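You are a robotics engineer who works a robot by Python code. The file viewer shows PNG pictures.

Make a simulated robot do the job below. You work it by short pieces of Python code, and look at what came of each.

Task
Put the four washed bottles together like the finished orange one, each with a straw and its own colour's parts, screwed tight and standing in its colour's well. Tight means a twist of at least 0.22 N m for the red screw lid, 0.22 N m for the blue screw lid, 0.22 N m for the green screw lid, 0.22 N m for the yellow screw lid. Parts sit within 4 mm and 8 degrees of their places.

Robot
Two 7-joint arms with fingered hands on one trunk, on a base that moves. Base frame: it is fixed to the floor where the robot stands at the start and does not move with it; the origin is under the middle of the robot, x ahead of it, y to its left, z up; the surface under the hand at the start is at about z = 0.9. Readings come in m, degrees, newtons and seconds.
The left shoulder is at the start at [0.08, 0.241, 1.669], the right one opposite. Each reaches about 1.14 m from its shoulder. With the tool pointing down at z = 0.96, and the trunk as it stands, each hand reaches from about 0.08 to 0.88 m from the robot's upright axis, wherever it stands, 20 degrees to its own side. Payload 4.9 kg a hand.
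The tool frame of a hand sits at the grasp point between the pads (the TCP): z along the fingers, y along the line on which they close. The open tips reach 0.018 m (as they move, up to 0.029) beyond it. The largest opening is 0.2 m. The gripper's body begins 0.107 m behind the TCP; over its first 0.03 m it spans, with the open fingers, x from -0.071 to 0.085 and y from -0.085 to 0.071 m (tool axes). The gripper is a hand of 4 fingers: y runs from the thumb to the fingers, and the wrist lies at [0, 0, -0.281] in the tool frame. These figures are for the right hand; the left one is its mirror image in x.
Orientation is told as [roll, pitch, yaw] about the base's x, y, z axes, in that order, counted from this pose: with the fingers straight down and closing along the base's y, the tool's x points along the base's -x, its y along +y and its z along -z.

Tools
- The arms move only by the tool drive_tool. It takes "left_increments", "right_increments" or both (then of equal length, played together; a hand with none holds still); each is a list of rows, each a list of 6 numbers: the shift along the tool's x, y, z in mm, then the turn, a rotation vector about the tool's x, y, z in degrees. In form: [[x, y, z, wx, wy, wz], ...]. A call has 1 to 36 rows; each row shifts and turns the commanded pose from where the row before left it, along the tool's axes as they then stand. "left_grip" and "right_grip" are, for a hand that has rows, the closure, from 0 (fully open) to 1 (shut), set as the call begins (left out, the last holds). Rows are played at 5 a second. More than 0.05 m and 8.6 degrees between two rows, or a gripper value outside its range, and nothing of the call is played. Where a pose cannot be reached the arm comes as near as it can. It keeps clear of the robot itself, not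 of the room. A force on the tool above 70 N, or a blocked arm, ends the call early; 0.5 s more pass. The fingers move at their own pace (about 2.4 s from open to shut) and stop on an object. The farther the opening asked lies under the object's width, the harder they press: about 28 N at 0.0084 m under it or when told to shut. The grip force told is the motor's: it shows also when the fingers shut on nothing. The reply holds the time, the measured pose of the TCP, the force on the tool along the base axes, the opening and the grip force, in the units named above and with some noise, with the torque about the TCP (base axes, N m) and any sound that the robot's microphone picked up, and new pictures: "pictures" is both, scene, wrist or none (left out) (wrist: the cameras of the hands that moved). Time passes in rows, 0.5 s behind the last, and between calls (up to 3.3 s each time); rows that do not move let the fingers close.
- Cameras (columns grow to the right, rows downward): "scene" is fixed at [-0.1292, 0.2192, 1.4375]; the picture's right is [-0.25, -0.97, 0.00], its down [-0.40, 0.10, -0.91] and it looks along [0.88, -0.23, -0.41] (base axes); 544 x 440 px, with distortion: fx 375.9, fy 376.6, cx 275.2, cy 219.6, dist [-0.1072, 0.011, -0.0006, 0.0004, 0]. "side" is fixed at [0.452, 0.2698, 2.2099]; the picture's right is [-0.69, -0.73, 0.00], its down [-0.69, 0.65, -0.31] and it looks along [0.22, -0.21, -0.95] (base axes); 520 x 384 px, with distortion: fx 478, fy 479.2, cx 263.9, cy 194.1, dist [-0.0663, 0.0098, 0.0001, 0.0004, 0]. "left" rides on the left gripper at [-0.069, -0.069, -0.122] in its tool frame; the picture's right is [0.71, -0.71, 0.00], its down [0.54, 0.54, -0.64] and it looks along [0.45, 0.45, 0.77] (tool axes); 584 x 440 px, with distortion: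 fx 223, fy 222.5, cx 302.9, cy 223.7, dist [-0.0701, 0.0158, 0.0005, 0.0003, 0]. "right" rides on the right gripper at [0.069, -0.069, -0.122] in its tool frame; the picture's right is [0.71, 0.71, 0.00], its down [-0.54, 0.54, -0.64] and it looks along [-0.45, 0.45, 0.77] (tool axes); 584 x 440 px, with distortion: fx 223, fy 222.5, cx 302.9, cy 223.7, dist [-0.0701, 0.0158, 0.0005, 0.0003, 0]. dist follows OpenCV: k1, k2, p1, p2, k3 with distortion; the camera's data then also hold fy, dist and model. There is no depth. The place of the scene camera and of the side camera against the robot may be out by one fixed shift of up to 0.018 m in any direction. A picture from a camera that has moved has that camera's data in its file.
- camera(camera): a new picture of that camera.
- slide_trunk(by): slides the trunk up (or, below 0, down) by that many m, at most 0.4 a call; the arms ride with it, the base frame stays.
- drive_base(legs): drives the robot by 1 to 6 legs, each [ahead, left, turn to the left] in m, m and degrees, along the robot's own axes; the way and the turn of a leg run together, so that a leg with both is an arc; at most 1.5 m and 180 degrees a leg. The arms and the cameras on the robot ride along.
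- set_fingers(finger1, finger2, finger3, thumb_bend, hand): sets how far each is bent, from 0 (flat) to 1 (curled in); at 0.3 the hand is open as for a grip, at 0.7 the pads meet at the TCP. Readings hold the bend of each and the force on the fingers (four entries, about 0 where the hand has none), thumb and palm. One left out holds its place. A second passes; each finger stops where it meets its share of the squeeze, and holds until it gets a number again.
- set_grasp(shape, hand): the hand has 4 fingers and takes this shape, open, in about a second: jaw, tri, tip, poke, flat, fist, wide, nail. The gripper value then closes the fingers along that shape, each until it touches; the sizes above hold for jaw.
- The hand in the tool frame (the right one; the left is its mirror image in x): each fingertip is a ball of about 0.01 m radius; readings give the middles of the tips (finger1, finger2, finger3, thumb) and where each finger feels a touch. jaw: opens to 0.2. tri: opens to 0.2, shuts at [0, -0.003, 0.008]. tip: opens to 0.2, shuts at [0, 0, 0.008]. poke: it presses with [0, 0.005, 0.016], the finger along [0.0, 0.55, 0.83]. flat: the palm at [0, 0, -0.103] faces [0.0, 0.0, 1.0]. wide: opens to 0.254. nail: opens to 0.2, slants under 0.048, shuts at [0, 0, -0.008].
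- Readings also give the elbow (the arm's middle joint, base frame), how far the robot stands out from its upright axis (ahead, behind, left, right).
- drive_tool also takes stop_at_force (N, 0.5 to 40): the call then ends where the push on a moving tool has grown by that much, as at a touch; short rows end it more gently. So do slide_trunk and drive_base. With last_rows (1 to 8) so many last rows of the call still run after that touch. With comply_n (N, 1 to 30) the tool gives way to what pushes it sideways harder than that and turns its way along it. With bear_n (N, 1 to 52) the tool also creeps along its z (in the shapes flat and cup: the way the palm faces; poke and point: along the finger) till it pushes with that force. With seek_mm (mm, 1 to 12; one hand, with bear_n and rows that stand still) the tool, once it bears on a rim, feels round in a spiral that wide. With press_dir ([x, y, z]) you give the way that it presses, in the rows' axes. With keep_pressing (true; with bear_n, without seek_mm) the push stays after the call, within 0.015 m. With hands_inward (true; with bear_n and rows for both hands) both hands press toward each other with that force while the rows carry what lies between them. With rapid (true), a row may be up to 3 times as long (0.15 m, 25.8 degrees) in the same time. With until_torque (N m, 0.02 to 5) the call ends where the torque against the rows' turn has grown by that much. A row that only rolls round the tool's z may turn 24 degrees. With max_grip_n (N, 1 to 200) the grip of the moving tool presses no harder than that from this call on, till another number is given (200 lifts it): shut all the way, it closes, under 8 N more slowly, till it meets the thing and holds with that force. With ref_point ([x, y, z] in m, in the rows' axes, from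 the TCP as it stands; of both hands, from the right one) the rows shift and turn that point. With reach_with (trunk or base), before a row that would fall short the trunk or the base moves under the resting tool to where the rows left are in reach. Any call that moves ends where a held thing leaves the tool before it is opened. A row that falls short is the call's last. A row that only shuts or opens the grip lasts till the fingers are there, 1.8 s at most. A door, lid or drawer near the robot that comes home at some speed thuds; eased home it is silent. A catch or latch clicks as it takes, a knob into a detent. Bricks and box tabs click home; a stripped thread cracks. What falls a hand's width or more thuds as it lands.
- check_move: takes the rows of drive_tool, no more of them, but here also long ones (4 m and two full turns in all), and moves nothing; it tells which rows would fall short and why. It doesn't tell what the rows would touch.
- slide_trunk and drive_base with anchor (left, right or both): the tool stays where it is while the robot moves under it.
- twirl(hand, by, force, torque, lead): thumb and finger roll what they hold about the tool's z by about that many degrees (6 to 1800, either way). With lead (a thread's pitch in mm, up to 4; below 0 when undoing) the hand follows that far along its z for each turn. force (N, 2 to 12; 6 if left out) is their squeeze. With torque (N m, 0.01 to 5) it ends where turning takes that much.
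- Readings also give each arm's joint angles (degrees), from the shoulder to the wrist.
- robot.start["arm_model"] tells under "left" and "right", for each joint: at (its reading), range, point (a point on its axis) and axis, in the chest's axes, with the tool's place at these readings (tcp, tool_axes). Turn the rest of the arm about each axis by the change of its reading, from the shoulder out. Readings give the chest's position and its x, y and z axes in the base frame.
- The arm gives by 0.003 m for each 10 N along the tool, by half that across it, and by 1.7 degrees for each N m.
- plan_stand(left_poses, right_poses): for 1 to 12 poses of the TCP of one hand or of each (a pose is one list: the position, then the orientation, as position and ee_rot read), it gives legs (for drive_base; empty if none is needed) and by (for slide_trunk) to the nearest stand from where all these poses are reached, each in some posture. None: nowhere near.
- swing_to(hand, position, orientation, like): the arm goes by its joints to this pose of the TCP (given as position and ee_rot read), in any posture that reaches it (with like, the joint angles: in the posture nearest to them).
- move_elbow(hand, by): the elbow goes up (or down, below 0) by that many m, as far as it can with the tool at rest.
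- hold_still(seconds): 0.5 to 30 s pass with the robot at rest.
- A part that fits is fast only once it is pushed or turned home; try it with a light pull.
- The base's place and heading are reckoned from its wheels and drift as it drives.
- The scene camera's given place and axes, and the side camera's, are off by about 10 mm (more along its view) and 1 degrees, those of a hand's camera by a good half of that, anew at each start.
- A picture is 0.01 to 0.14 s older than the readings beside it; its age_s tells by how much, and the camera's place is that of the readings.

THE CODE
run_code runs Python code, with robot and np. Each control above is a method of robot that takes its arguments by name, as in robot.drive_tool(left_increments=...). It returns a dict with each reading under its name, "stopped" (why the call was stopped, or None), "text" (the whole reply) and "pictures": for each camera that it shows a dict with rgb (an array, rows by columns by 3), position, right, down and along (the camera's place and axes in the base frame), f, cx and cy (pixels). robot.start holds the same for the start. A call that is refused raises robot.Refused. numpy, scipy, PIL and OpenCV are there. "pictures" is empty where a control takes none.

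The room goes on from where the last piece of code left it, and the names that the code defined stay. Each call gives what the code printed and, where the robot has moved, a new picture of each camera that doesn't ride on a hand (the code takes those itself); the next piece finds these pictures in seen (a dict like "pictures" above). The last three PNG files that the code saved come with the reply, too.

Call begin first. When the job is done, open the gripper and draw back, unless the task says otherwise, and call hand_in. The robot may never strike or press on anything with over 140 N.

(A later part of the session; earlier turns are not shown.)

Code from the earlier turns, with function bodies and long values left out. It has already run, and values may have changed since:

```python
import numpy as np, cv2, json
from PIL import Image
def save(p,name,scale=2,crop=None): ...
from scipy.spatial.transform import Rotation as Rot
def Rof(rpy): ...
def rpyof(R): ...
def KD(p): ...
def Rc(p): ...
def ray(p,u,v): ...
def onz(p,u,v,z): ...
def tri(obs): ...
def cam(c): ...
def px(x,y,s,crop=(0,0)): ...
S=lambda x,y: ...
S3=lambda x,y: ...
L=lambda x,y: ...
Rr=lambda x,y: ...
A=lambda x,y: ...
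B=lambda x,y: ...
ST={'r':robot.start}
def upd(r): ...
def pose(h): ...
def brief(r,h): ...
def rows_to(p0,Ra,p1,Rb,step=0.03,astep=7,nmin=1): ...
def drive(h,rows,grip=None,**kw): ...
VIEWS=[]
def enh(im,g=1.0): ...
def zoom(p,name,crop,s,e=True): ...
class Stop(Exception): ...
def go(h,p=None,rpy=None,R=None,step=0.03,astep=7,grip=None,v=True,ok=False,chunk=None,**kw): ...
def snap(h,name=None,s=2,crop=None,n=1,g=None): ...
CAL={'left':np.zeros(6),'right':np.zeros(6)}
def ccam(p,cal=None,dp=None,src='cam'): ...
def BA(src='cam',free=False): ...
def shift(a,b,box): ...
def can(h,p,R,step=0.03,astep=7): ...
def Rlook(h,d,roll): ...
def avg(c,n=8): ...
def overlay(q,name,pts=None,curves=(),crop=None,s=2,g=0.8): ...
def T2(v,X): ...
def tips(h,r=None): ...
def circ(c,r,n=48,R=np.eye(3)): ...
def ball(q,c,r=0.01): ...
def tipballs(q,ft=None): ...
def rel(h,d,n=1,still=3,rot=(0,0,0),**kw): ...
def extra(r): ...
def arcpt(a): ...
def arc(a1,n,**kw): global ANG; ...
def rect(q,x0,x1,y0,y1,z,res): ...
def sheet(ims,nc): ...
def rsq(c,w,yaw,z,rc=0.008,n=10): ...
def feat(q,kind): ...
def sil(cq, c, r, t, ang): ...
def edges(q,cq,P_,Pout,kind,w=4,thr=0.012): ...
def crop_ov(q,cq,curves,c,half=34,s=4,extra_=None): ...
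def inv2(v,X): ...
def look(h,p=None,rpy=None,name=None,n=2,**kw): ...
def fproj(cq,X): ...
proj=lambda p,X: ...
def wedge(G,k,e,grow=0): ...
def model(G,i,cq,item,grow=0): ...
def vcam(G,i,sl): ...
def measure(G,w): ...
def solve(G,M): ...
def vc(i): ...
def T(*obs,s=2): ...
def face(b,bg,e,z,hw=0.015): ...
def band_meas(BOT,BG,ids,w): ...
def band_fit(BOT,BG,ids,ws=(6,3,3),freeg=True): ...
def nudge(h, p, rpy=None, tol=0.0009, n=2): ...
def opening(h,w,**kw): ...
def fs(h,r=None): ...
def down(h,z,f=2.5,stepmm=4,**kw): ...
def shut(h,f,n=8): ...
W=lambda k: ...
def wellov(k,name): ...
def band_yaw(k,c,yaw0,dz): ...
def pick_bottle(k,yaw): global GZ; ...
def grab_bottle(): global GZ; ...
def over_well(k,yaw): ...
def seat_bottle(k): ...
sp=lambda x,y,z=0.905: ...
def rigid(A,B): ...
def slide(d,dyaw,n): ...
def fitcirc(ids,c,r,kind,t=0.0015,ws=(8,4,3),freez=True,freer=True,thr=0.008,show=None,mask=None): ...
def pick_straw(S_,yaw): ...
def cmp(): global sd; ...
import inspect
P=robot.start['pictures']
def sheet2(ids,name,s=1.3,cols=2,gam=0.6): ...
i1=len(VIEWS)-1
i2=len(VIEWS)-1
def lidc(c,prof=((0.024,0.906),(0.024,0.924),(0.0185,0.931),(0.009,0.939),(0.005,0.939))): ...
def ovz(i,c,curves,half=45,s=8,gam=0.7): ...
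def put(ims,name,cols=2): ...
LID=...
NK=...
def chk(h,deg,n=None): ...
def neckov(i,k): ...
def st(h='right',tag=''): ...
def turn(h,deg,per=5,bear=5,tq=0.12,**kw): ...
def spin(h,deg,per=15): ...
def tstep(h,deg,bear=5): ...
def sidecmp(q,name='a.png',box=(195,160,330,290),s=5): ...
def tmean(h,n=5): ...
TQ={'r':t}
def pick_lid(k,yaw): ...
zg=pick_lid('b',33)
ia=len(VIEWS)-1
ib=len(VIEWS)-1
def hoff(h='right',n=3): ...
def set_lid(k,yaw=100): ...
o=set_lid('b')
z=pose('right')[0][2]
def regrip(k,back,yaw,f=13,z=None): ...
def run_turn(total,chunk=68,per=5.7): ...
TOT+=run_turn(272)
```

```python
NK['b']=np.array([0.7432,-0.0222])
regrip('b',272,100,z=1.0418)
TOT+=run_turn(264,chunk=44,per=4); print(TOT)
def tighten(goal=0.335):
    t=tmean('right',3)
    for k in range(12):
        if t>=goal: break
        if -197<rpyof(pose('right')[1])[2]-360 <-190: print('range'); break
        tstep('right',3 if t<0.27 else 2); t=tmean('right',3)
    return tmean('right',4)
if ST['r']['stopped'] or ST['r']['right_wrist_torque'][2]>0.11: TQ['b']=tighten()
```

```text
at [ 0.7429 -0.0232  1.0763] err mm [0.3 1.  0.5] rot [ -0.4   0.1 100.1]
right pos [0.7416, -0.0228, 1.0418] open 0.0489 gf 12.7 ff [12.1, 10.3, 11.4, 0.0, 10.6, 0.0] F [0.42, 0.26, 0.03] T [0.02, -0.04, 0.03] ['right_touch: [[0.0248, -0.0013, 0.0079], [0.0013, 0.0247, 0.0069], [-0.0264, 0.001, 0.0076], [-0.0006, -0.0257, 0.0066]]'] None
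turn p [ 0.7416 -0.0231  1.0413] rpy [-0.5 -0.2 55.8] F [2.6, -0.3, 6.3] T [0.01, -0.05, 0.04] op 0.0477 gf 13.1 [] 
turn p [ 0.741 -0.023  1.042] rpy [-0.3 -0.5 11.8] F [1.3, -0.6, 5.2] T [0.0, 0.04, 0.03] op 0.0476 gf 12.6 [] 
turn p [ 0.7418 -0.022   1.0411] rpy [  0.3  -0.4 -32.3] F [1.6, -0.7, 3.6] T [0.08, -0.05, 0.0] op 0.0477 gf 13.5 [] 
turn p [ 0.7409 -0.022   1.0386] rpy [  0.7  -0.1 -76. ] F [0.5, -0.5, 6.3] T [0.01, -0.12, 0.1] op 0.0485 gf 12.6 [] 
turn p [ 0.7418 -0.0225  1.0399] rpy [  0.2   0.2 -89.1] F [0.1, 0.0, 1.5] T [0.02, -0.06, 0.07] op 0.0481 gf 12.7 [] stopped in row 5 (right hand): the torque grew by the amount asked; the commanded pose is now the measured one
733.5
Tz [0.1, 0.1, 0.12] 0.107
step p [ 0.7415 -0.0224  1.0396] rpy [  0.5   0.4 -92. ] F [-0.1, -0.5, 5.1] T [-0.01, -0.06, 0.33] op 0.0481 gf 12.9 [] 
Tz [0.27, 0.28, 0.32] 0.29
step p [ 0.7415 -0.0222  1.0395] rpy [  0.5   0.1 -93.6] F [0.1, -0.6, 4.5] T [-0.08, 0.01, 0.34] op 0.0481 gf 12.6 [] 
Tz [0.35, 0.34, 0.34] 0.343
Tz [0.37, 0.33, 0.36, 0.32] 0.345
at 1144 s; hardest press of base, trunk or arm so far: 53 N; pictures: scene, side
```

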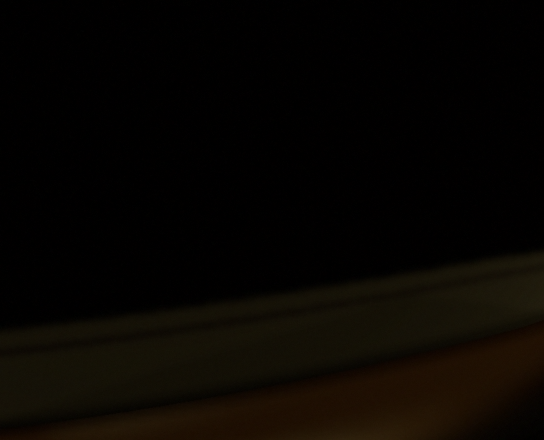

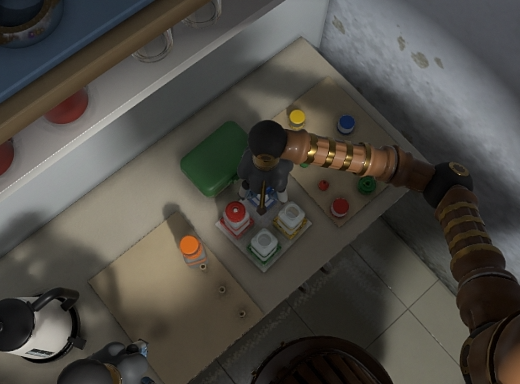

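```python
opening('right',0.07); st(tag='open')
rel('right',[0,0,90],n=6)
spin('right',-95)
go('right',(0.66,-0.30,1.13),(0,0,0))
opening('left',0.12)
# left camera looks along heading yaw+135
q=look('left',(0.72,0.40,1.17),(0,0,145),n=2)
q=look('left',(0.72,0.40,1.00),(0,0,145),n=4); i=len(VIEWS)-1
zoom(q,'a.png',(0,0,584,440),2)
put([ovz(i,(0.748,0.224,1.0),[],90,6)],'b.png',1)
```

```text
open p [ 0.7431 -0.022   1.0387] rpy [  0.5   0.2 -93.6] F [0.5, -0.5, -0.1] T [-0.03, -0.02, -0.01] op 0.0704 gf 0.1 [] 
right t=1154.2 pos [ 0.6586 -0.2997  1.1295] rot [0.1, -0.1, -0.2] F [-0.1, 0.7, -0.8] T [-0.05, -0.01, 0.0] open 0.0703 gf 0.1 stop None
   elbow [0.2543, -0.4117, 1.4162] out [0.647, 0.3, 0.663, 0.759] q [86.5, 80.5, -92.3, 107.0, 80.3, -90.4, -68.5]
view 110 [0.7185 0.402  1.1702] [ -0.1104  -0.1495 144.9867]
view 111 [0.7208 0.4004 1.0003] [ -0.095   -0.0663 145.0315]
at 1161 s; hardest press of base, trunk or arm so far: 53 N; pictures: scene, side, a.png, b.png
```

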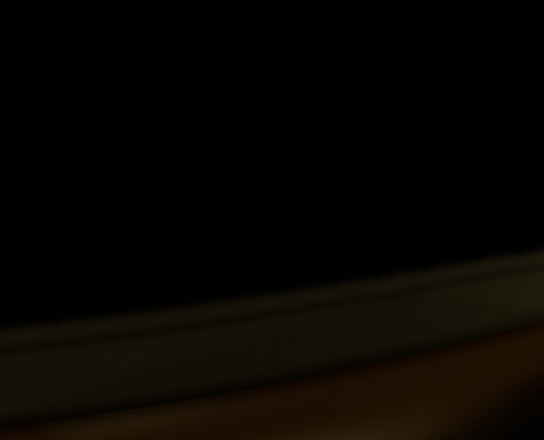

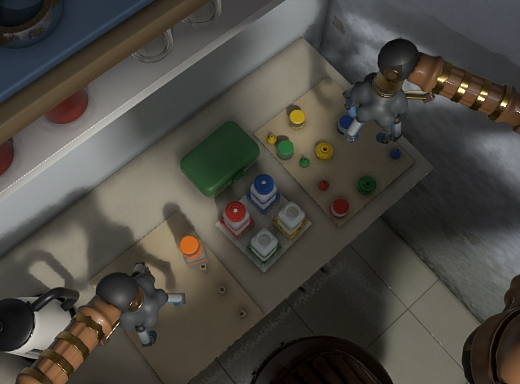

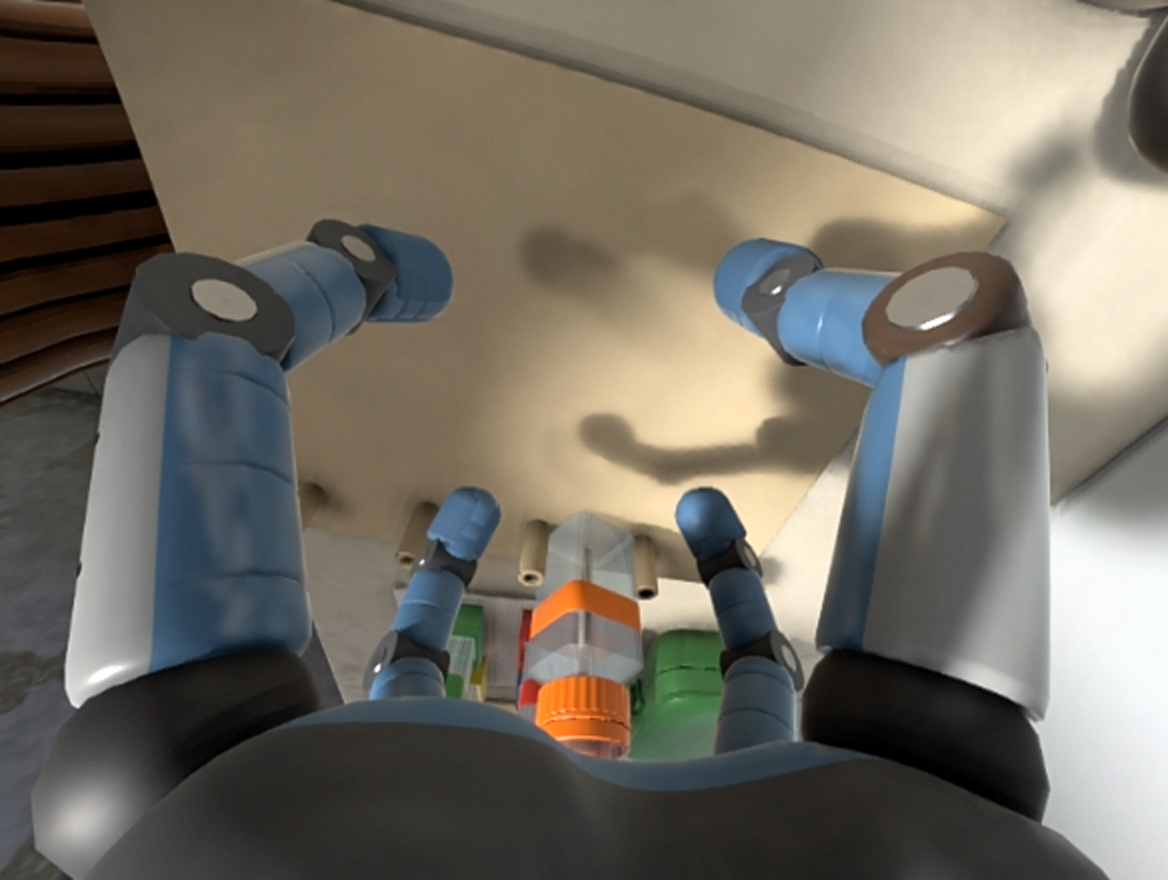

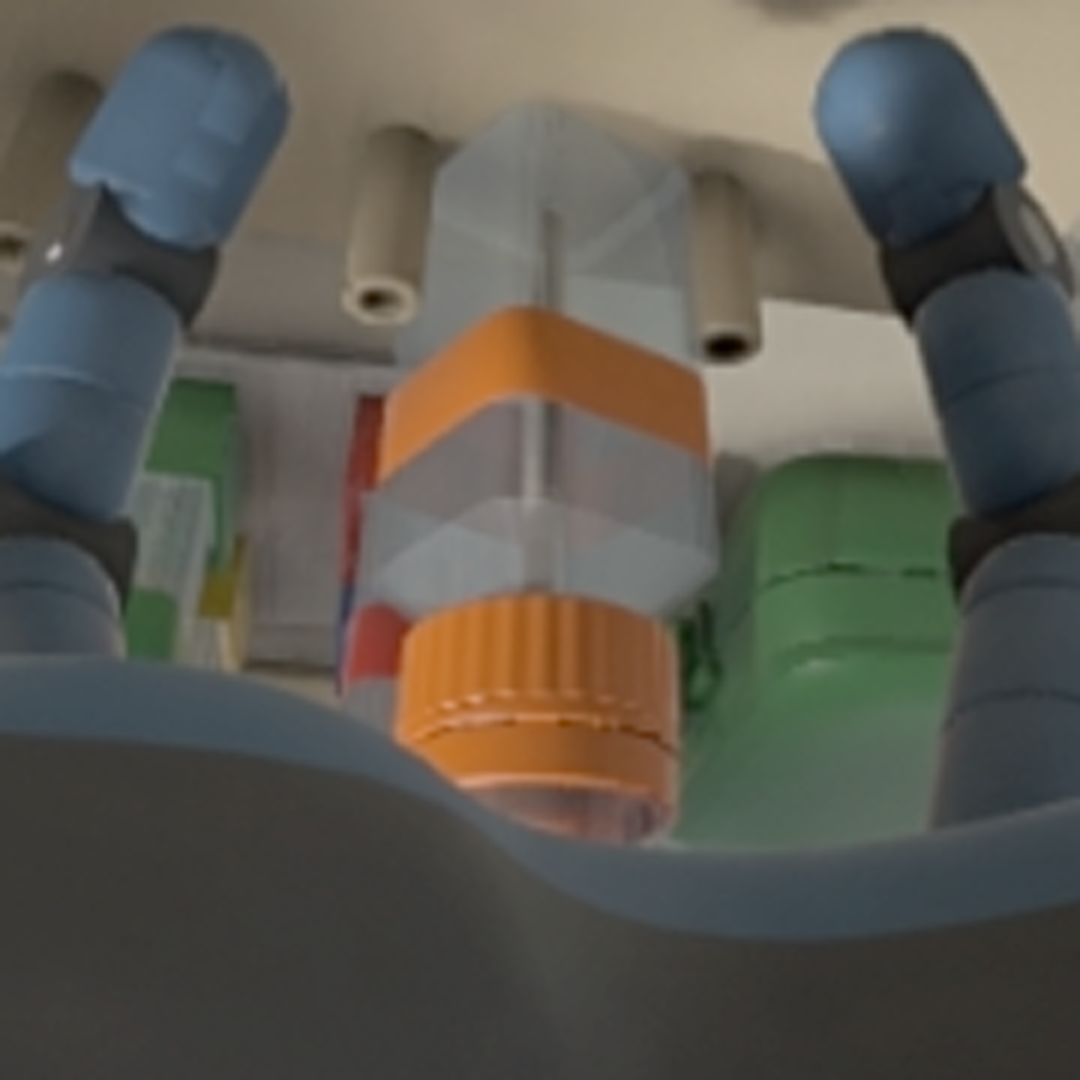

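```python
q=look('left',(0.725,0.385,1.06),(0,0,145),n=4); i=len(VIEWS)-1
O=(0.748,0.224)
cur=[circ((*O,1.018),0.0255),circ((*O,1.038),0.0255),circ((*O,1.046),0.0245),circ((*O,1.075),0.0222)]
put([ovz(i,(*O,1.045),[],45,8),ovz(i,(*O,1.045),cur,45,8)],'a.png')
zoom(q,'b.png',(200,180,400,380),5)
```

```text
view 112 [0.7241 0.3873 1.0599] [  0.2381   0.2458 144.8864]
at 1164 s; hardest press of base, trunk or arm so far: 53 N; pictures: scene, side, a.png, b.png
```

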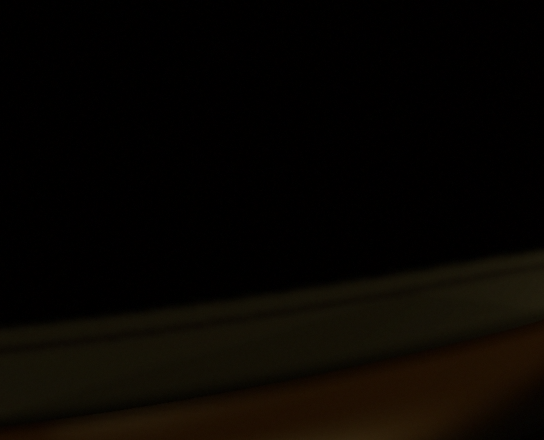

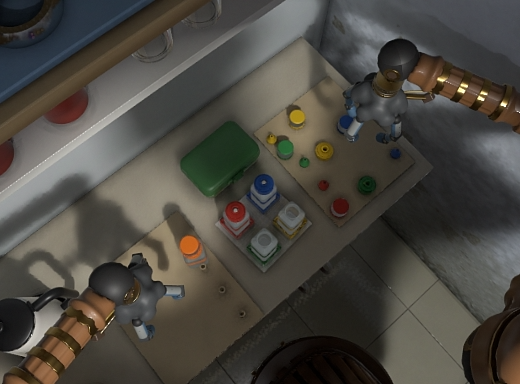

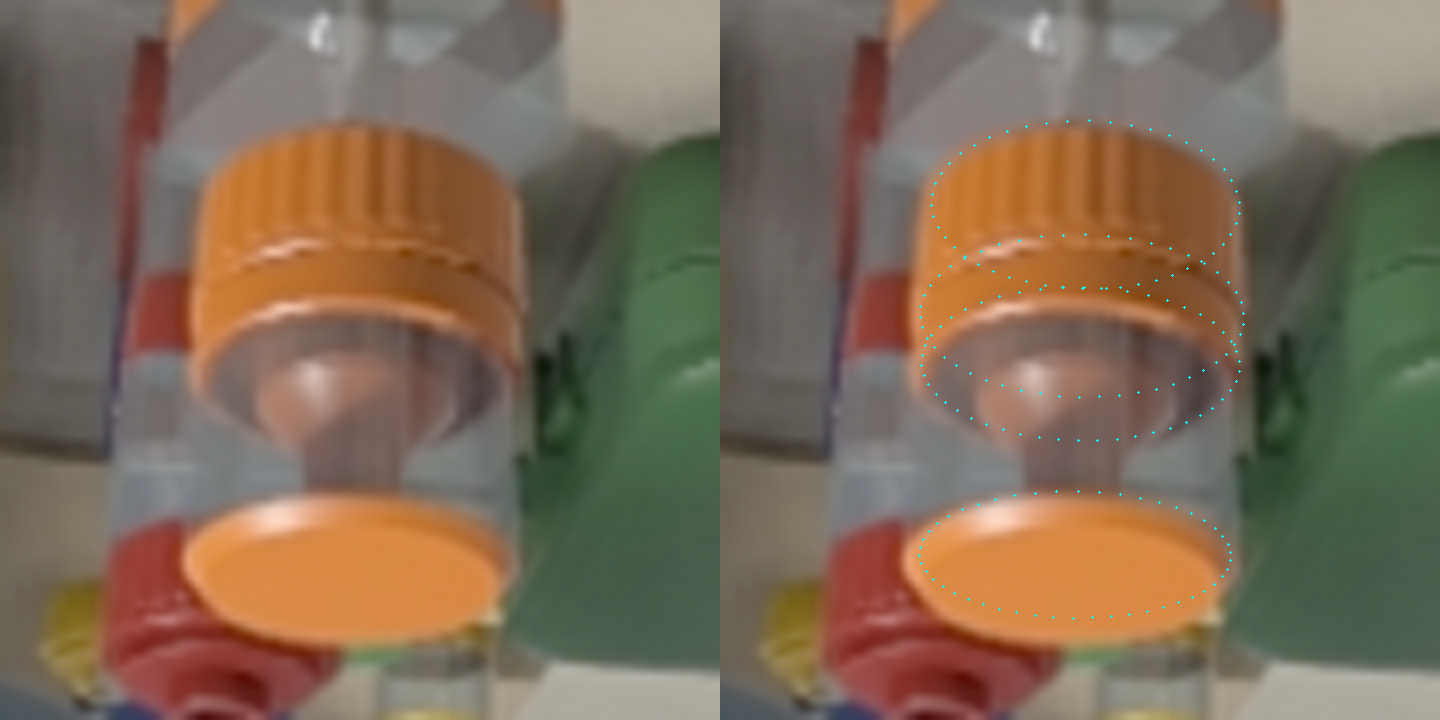

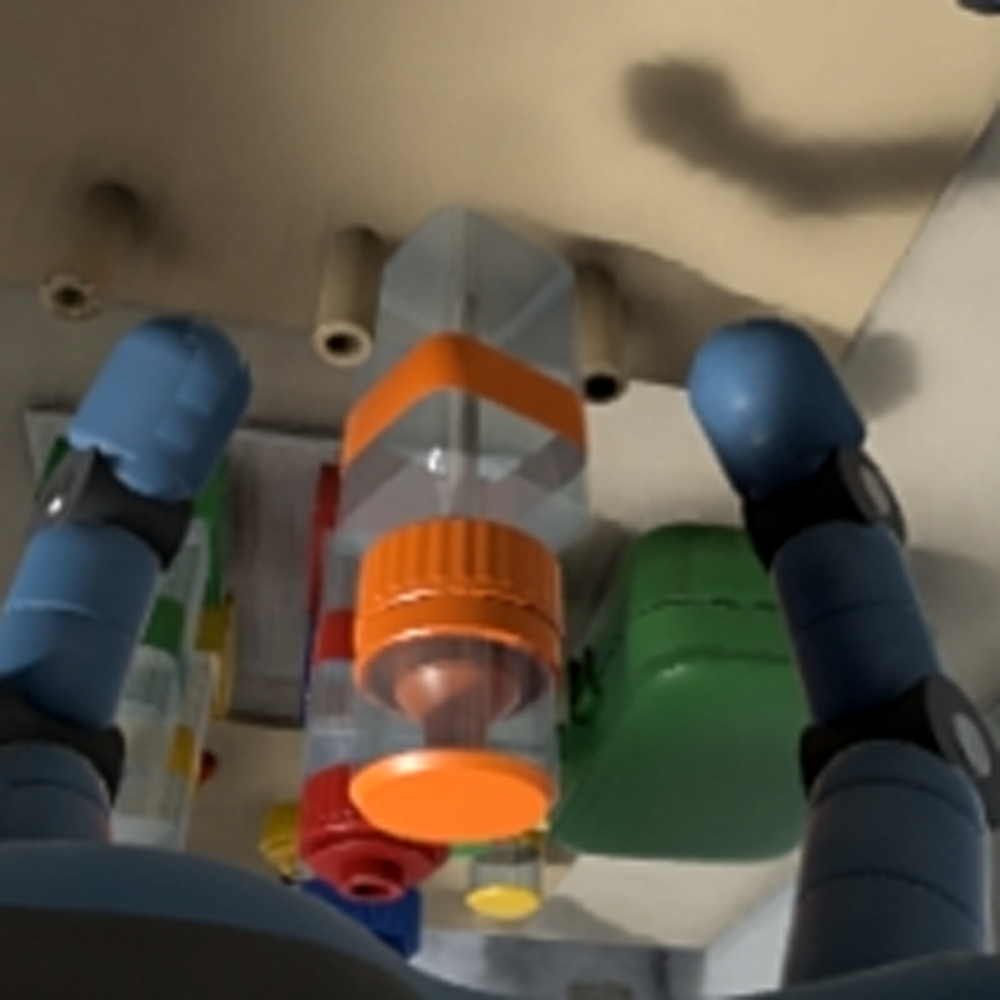

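```python
go('left',(0.66,0.45,1.17),(0,0,145),v=False)
def big(i,name,crop=(0,0,584,440),s=2.4,gam=0.55):
    im=np.asarray(VIEWS[i]['rgb'],float)[crop[1]:crop[3],crop[0]:crop[2]]
    im=(255*(im/255)**gam).clip(0,255).astype(np.uint8)
    Image.fromarray(cv2.resize(im,None,fx=s,fy=s,interpolation=cv2.INTER_CUBIC)).save(name)
big(31,'a.png'); big(32,'b.png'); big(16,'c.png',(130,0,480,400),3.2)
```

```text
at 1165 s; hardest press of base, trunk or arm so far: 53 N; pictures: scene, side, a.png, b.png, c.png
```

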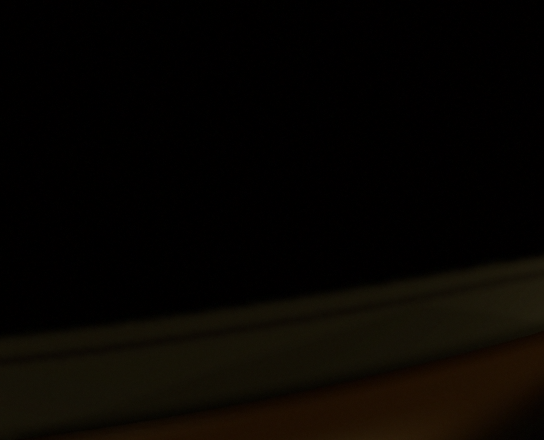

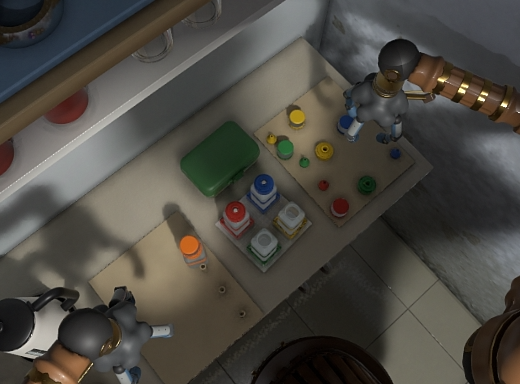

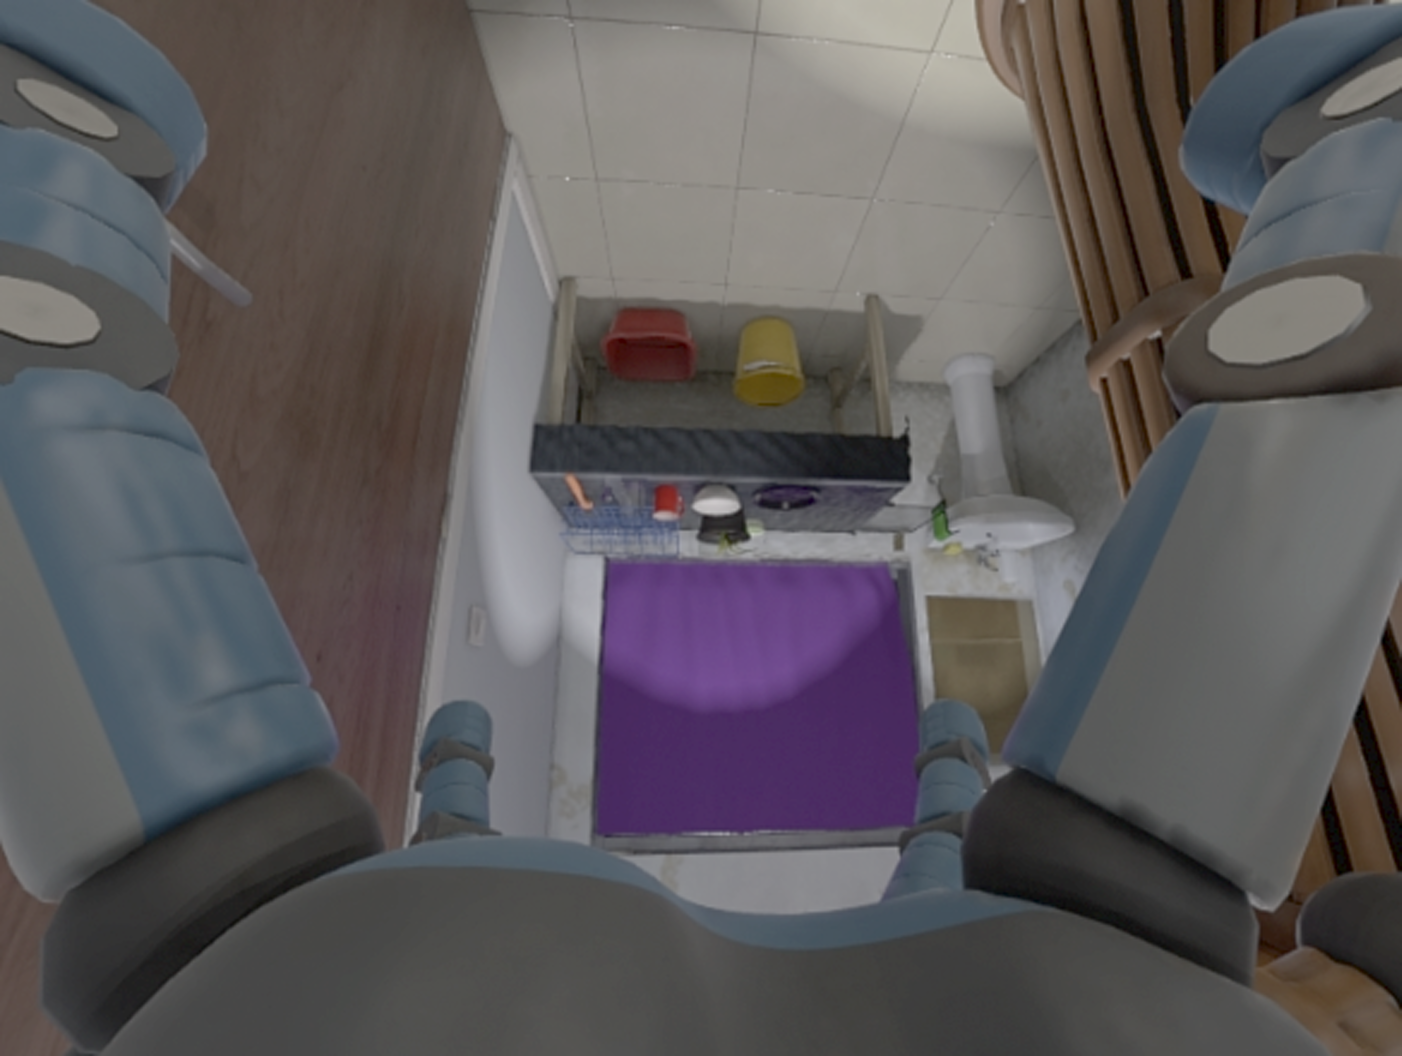

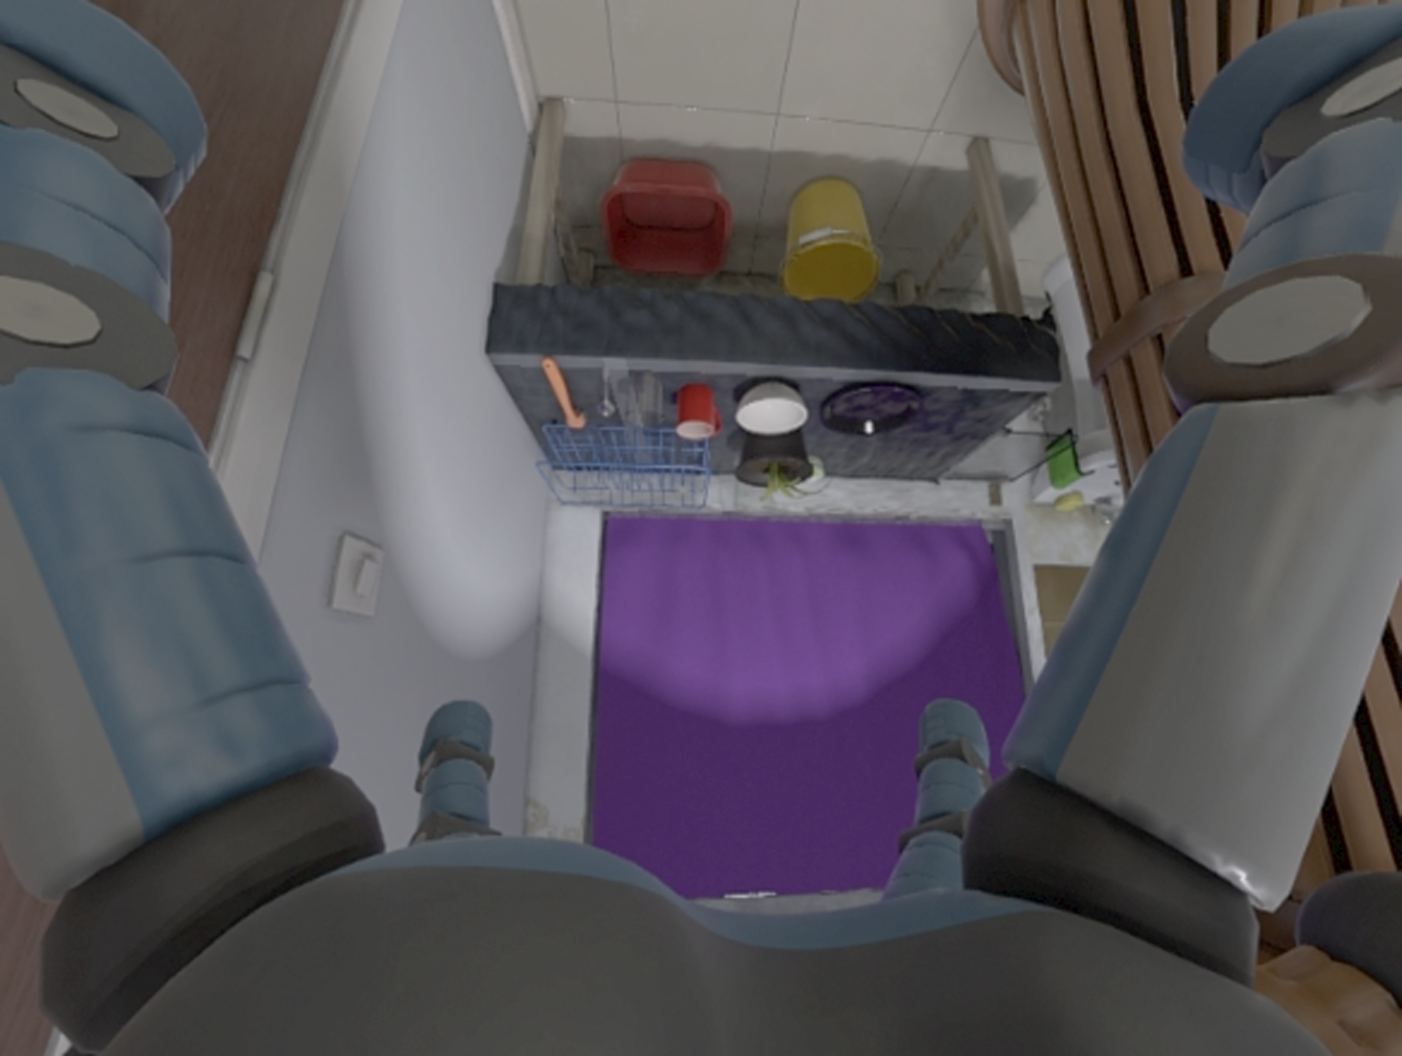

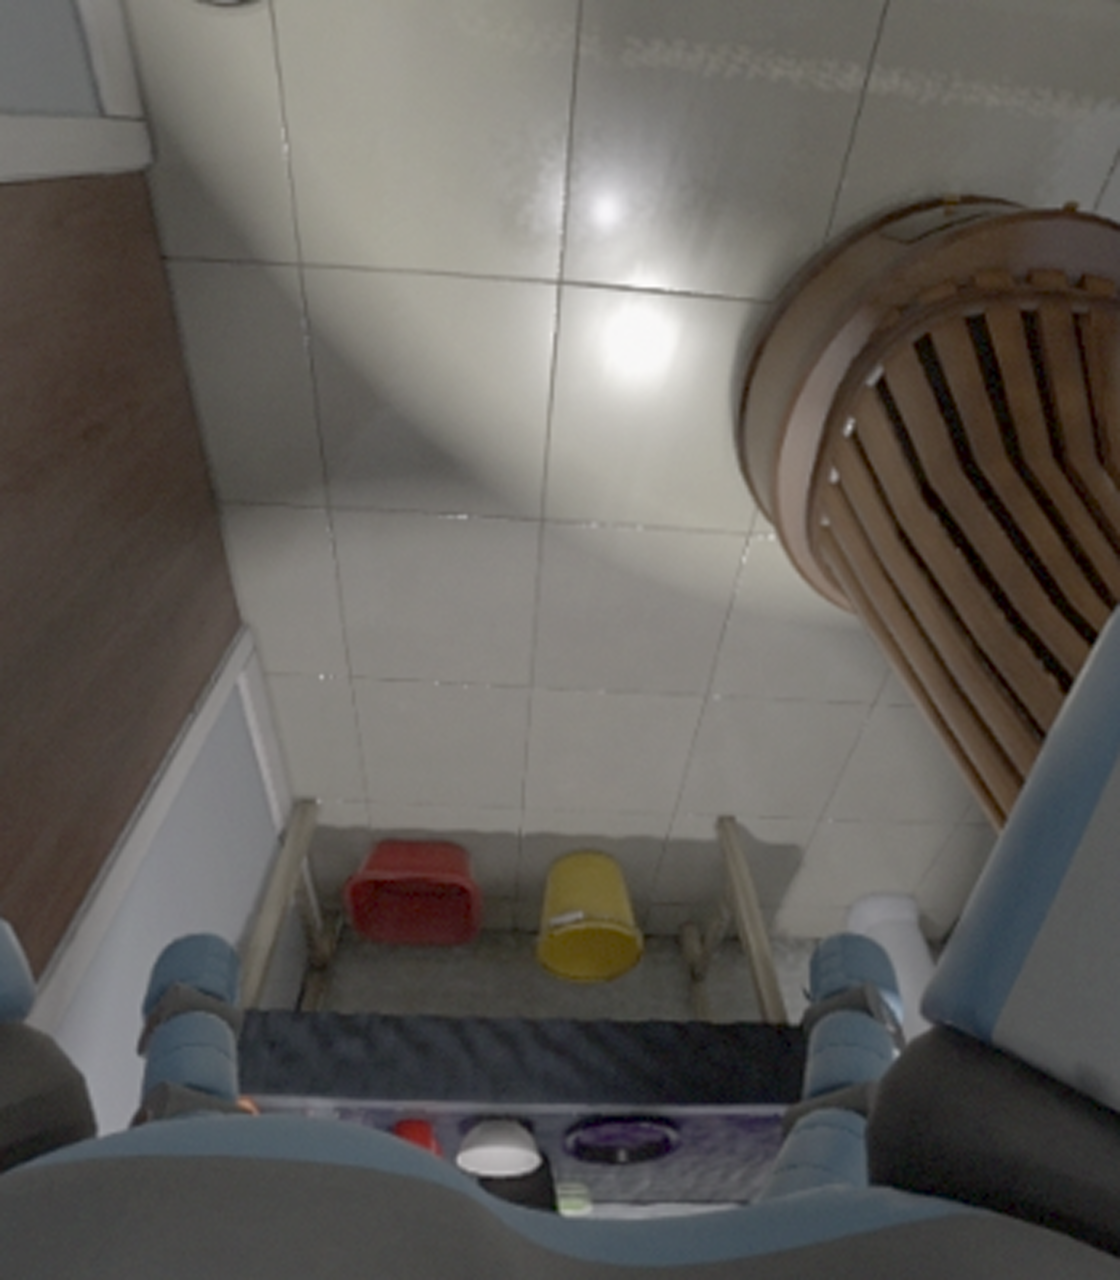

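```python
big(32,'a.png',(205,135,315,215),11,0.7)
big(31,'b.png',(220,185,300,235),14,0.7)
q=vc(32)
for u in [(607/2.4,410/2.4),(613/2.4,362/2.4),(548/2.4,362/2.4),(578/2.4,420/2.4),(680/2.4,400/2.4),(712/2.4,400/2.4)]:
    print(u,[np.round(onz(q,u[0],u[1],z),3) for z in (0.75,)] if True else '')
```

```text
(252.91666666666669, 170.83333333333334) [array([-1.214,  1.354,  0.75 ])]
(255.41666666666669, 150.83333333333334) [array([-1.009,  1.303,  0.75 ])]
(228.33333333333334, 150.83333333333334) [array([-1.009,  1.436,  0.75 ])]
(240.83333333333334, 175.0) [array([-1.266,  1.436,  0.75 ])]
(283.33333333333337, 166.66666666666669) [array([-1.163,  1.177,  0.75 ])]
(296.6666666666667, 166.66666666666669) [array([-1.162,  1.103,  0.75 ])]
at 1165 s; hardest press of base, trunk or arm so far: 53 N; pictures: a.png, b.png
```

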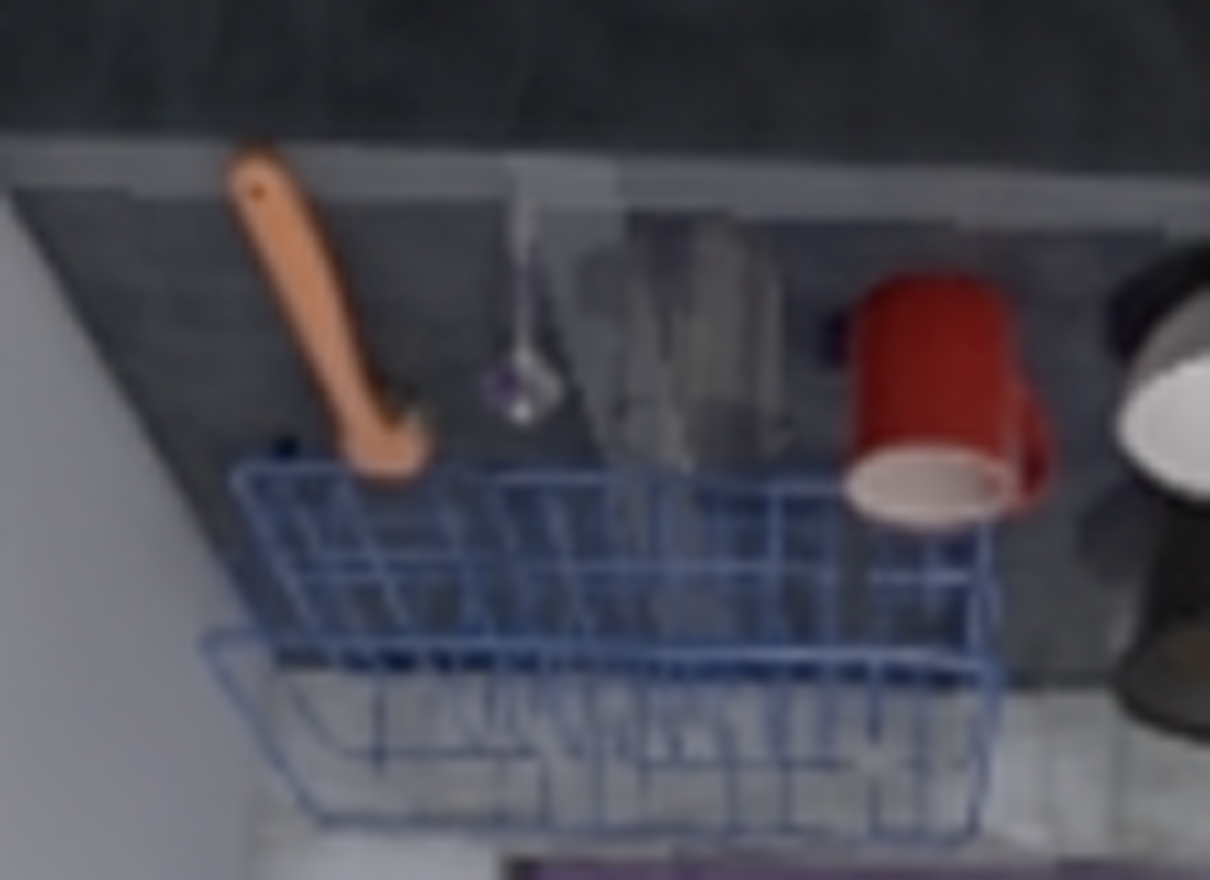

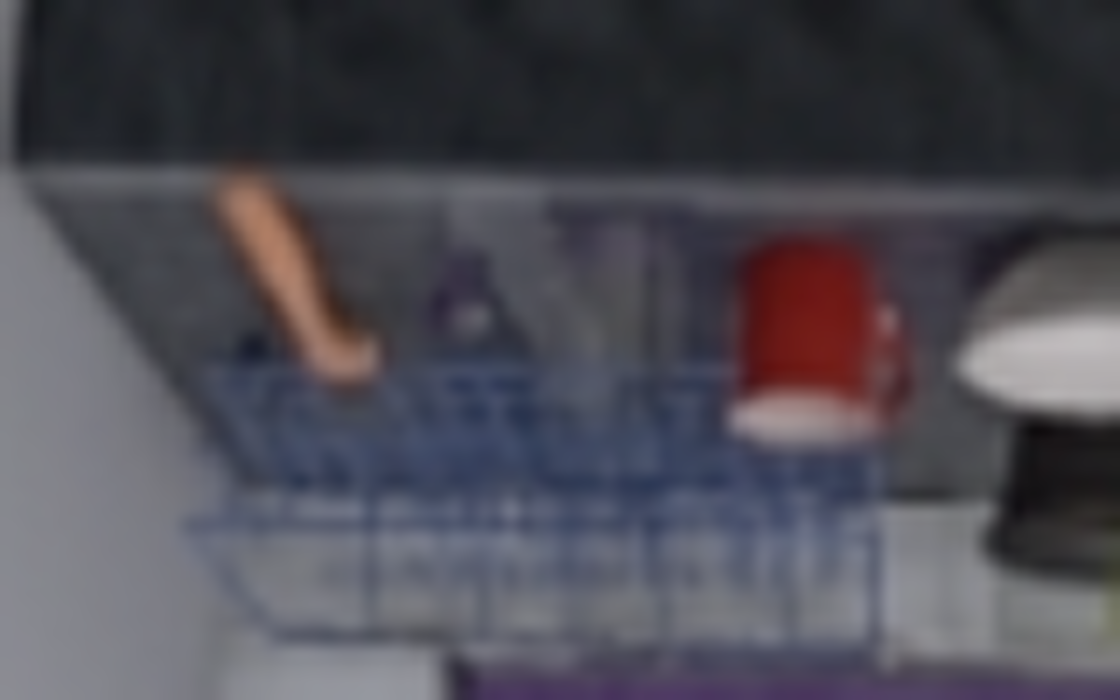

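```python
go('right',(0.45,-0.12,1.13),(0,0,-20))
q=look('right',(0.38,-0.10,1.10),(0,0,-20),n=2)
q=look('right',(0.36,-0.10,0.90),(0,0,-20),n=3); i1=len(VIEWS)-1; print(ST['r']['right_elbow'])
zoom(q,'a.png',(0,0,584,440),2)
q=look('right',(0.36,-0.10,0.80),(0,0,-20),n=3); i2=len(VIEWS)-1; print(ST['r']['right_elbow'])
zoom(q,'b.png',(0,0,584,440),2); print(i1,i2)
```

```text
right hand would fall short: row 10 (row 10: joint 4 at its end (1 is at the shoulder); short by 0.014 m and 1.0 degrees; the last pose is in reach with the trunk moved by 0.05 m; with reach_with the robot looks for a place from which the rows are in reach)
right fingertips at the last pose, as now bent (base frame): [[0.409, -0.103, 1.121], [0.467, -0.076, 1.121], [0.494, -0.134, 1.121], [0.436, -0.16, 1.121]]
Traceback (most recent call last):
  File "code126", line 1, in <module>
    go('right',(0.45,-0.12,1.13),(0,0,-20))
    ~~^^^^^^^^^^^^^^^^^^^^^^^^^^^^^^^^^^^^^
  File "code15", line 10, in go
    if 'every row is in reach' not in c['text']: print(c['text']); raise Stop('reach')
                                                                   ^^^^^^^^^^^^^^^^^^^
Stop: reach
at 1165 s; hardest press of base, trunk or arm so far: 53 N; pictures: scene, side
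```

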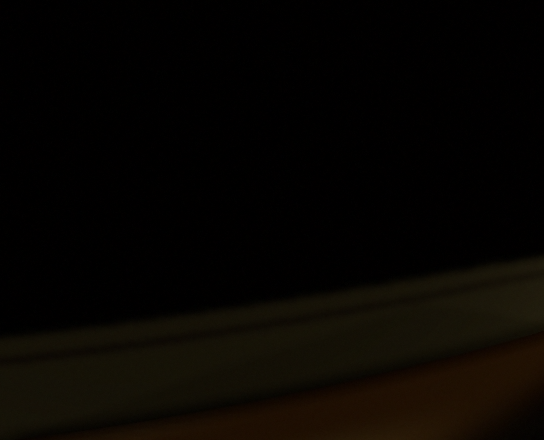

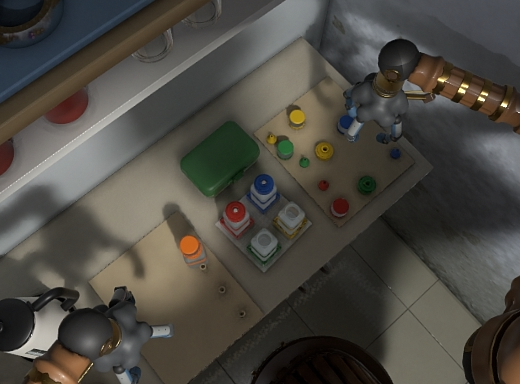

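```python
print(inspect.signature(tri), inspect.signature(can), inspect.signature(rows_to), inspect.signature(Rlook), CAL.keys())
sc_=ccam(P['scene']) if False else P['scene']; sd_=P['side']
def tri2(obs):
    A=np.zeros((3,3));b=np.zeros(3)
    for q,u,v in obs:
        o=np.array(q['position']); d=onz(q,u,v,0.0)-o; d/=np.linalg.norm(d); M_=np.eye(3)-np.outer(d,d); A+=M_; b+=M_@o
    return np.linalg.solve(A,b)
print(tri2([(sc_,694/2.4,915/2.4),(sd_,735/2.4,695/2.4)]), tri2([(sc_,792/2.4,908/2.4),(sd_,788/2.4,648/2.4)]))
print('counter edge', onz(sd_,700/2.4,700/2.4,0.9),onz(sd_,1038/2.4,407/2.4,0.9))
print('green cap check', onz(sd_,685/2.4,350/2.4,0.9425))
def chain(h,poses):
    p,R=pose(h); rows=[]
    for p1,R1 in poses:
        d=R.T@(np.array(p1)-p); w=Rot.from_matrix(R.T@R1).as_rotvec()
        rows.append(list(map(float,np.r_[d*1000,np.degrees(w)]))); p,R=np.array(p1),R1
    return robot.check_move(**{h+'_increments':rows})['text']
def Rdir(head,tilt,roll):
    # tool z: heading 'head', 'tilt' degrees up from straight down; roll = yaw before tilting
    ax=np.array([np.sin(np.radians(head)),-np.cos(np.radians(head)),0])
    return Rot.from_rotvec(ax*np.radians(tilt)).as_matrix()@Rof((0,0,roll))
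print(Rdir(0,70,0)[:,2])
for head in (0,20):
  for roll in (-45+head,45+head):
    print(head,roll,chain('right',[((0.55,-0.28,1.08),Rof((0,0,0))),((0.37,-0.28,1.02),Rof((0,0,roll))),((0.33,-0.22,0.85),Rof((0,0,roll))),((0.36,-0.10,0.76),Rdir(head,70,roll)),((0.465,-0.03,0.75),Rdir(head,70,roll))])[:330])
```

```text
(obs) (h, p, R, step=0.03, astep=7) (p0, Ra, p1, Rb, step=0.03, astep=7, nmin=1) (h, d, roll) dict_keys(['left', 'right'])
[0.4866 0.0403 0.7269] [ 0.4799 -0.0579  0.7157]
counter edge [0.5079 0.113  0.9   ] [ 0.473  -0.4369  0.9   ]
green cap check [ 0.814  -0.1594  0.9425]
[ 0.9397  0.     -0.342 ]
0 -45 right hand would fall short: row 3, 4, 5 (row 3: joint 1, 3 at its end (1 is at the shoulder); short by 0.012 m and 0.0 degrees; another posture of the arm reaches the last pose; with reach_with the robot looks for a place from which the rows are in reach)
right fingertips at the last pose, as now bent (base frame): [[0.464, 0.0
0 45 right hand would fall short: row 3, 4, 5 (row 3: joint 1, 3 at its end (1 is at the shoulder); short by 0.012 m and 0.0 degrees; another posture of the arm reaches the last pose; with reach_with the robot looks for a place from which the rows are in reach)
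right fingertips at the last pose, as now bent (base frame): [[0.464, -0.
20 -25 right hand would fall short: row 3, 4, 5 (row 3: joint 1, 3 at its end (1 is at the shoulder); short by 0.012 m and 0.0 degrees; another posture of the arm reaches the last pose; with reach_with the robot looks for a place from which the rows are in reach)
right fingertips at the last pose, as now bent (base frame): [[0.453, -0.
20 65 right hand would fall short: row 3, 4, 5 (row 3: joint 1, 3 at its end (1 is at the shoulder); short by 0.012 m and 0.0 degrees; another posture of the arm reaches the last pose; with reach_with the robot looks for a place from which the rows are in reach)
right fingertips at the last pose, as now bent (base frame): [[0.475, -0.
at 1165 s; hardest press of base, trunk or arm so far: 53 N; pictures: scene, side
```

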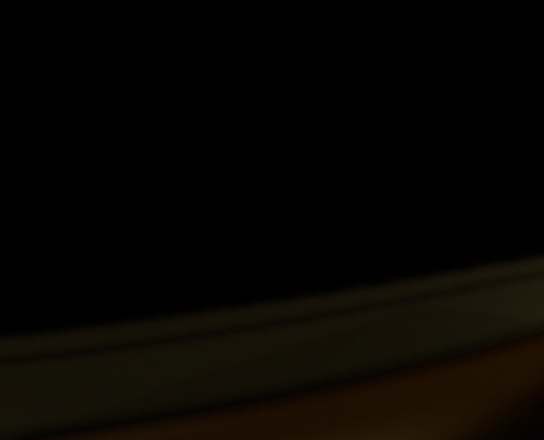

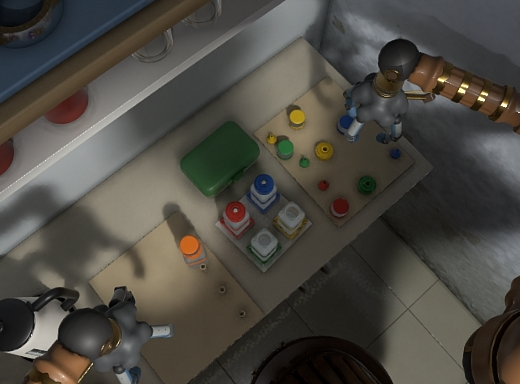

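```python
BASE0=list(ST['r']['robot x, y, heading']); print(BASE0, pose('left')[0], pose('right')[0], ST['r']['left_elbow'], ST['r']['right_elbow'])
r=upd(robot.drive_base(legs=[[-0.28,0,0]])); print(r['stopped'], r['robot x, y, heading'], pose('left')[0], pose('right')[0])
for head in (0,15):
  for roll in (-45+head,45+head):
    print(head,roll,chain('right',[((0.33,-0.2,1.05),Rof((0,0,roll))),((0.33,-0.12,0.88),Rdir(head,35,roll)),((0.36,-0.07,0.74),Rdir(head,75,roll)),((0.48,-0.058,0.72),Rdir(head,75,roll))])[:300])
```

```text
[0.0986, 0.2648, 0.5] [0.6607 0.4485 1.1721] [ 0.6573 -0.3016  1.13  ] [0.4957, 0.8013, 1.6129] [0.2524, -0.4091, 1.4162]
None [-0.1803, 0.2594, 0.8] [0.3851 0.4448 1.1714] [ 0.3842 -0.3046  1.1308]
0 -45 right hand would fall short: row 3, 4 (row 3: joint 1, 3 at its end (1 is at the shoulder); short by 0.09 m and 24.0 degrees; another posture of the arm reaches the last pose; with reach_with the robot looks for a place from which the rows are in reach)
right fingertips at the last pose, as now bent
0 45 right hand would fall short: row 3, 4 (row 3: joint 1, 3 at its end (1 is at the shoulder); short by 0.09 m and 24.0 degrees; another posture of the arm reaches the last pose; with reach_with the robot looks for a place from which the rows are in reach)
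right fingertips at the last pose, as now bent
15 -30 right hand would fall short: row 3 (row 3: joint 1, 3 at its end (1 is at the shoulder); short by 0.06 m and 16.0 degrees; another posture of the arm reaches the last pose; with reach_with the robot looks for a place from which the rows are in reach)
right fingertips at the last pose, as now bent (b
15 60 right hand would fall short: row 3 (row 3: joint 1, 3 at its end (1 is at the shoulder); short by 0.064 m and 17.0 degrees; another posture of the arm reaches the last pose; with reach_with the robot looks for a place from which the rows are in reach)
right fingertips at the last pose, as now bent (
at 1168 s; hardest press of base, trunk or arm so far: 53 N; pictures: scene, side
```

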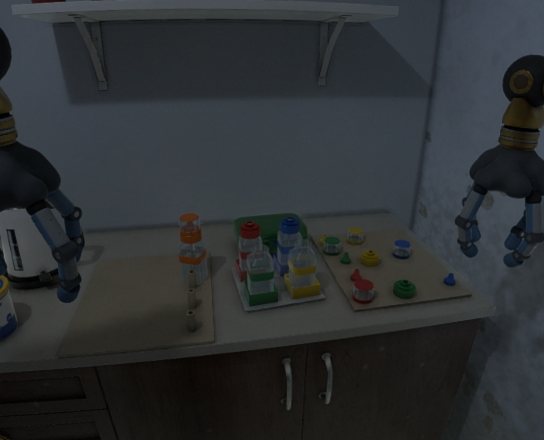

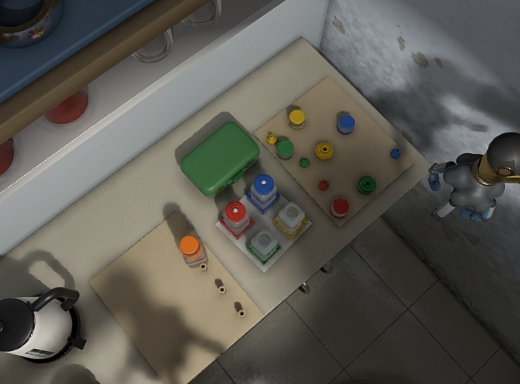

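```python
print(robot.start['arm_model']['right'].keys() if isinstance(robot.start['arm_model']['right'],dict) else type(robot.start['arm_model']['right']))
for head in (-10,10,30):
  for tilt in (50,60,70):
    roll=45+head
    t=chain('right',[((0.33,-0.2,1.05),Rof((0,0,roll))),((0.36,-0.13,0.90),Rdir(head,25,roll)),((0.39,-0.058-0.09*np.tan(np.radians(head)),0.78),Rdir(head,tilt,roll)),((0.475,-0.058,0.72),Rdir(head,tilt,roll))])
    print(head,tilt,t[:130].replace('\n',' '))
print(ST['r']['right_joint angles'])
```

```text
dict_keys(['at', 'range', 'point', 'axis', 'slides', 'tcp', 'tool_axes'])
-10 50 every row is in reach right fingertips at the last pose, as now bent (base frame): [[0.455, -0.087, 0.689], [0.466, -0.025, 0.689]
-10 60 right hand would fall short: row 3 (row 3: joint 3 at its end (1 is at the shoulder); short by 0.011 m and 2.0 degrees; another po
-10 70 right hand would fall short: row 3, 4 (row 3: joint 1, 3 at its end (1 is at the shoulder); short by 0.042 m and 13.0 degrees; ano
10 50 every row is in reach right fingertips at the last pose, as now bent (base frame): [[0.466, -0.092, 0.689], [0.455, -0.03, 0.689],
10 60 every row is in reach right fingertips at the last pose, as now bent (base frame): [[0.472, -0.091, 0.687], [0.461, -0.029, 0.687]
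10 70 every row is in reach right fingertips at the last pose, as now bent (base frame): [[0.477, -0.09, 0.686], [0.466, -0.028, 0.686],
30 50 every row is in reach right fingertips at the last pose, as now bent (base frame): [[0.479, -0.093, 0.689], [0.447, -0.038, 0.689]
30 60 every row is in reach right fingertips at the last pose, as now bent (base frame): [[0.483, -0.09, 0.687], [0.451, -0.035, 0.687],
30 70 every row is in reach right fingertips at the last pose, as now bent (base frame): [[0.488, -0.088, 0.686], [0.456, -0.032, 0.686]
[86.5, 80.5, -92.3, 107.1, 80.2, -90.4, -68.4]
at 1168 s; hardest press of base, trunk or arm so far: 53 N; pictures: scene, side
```

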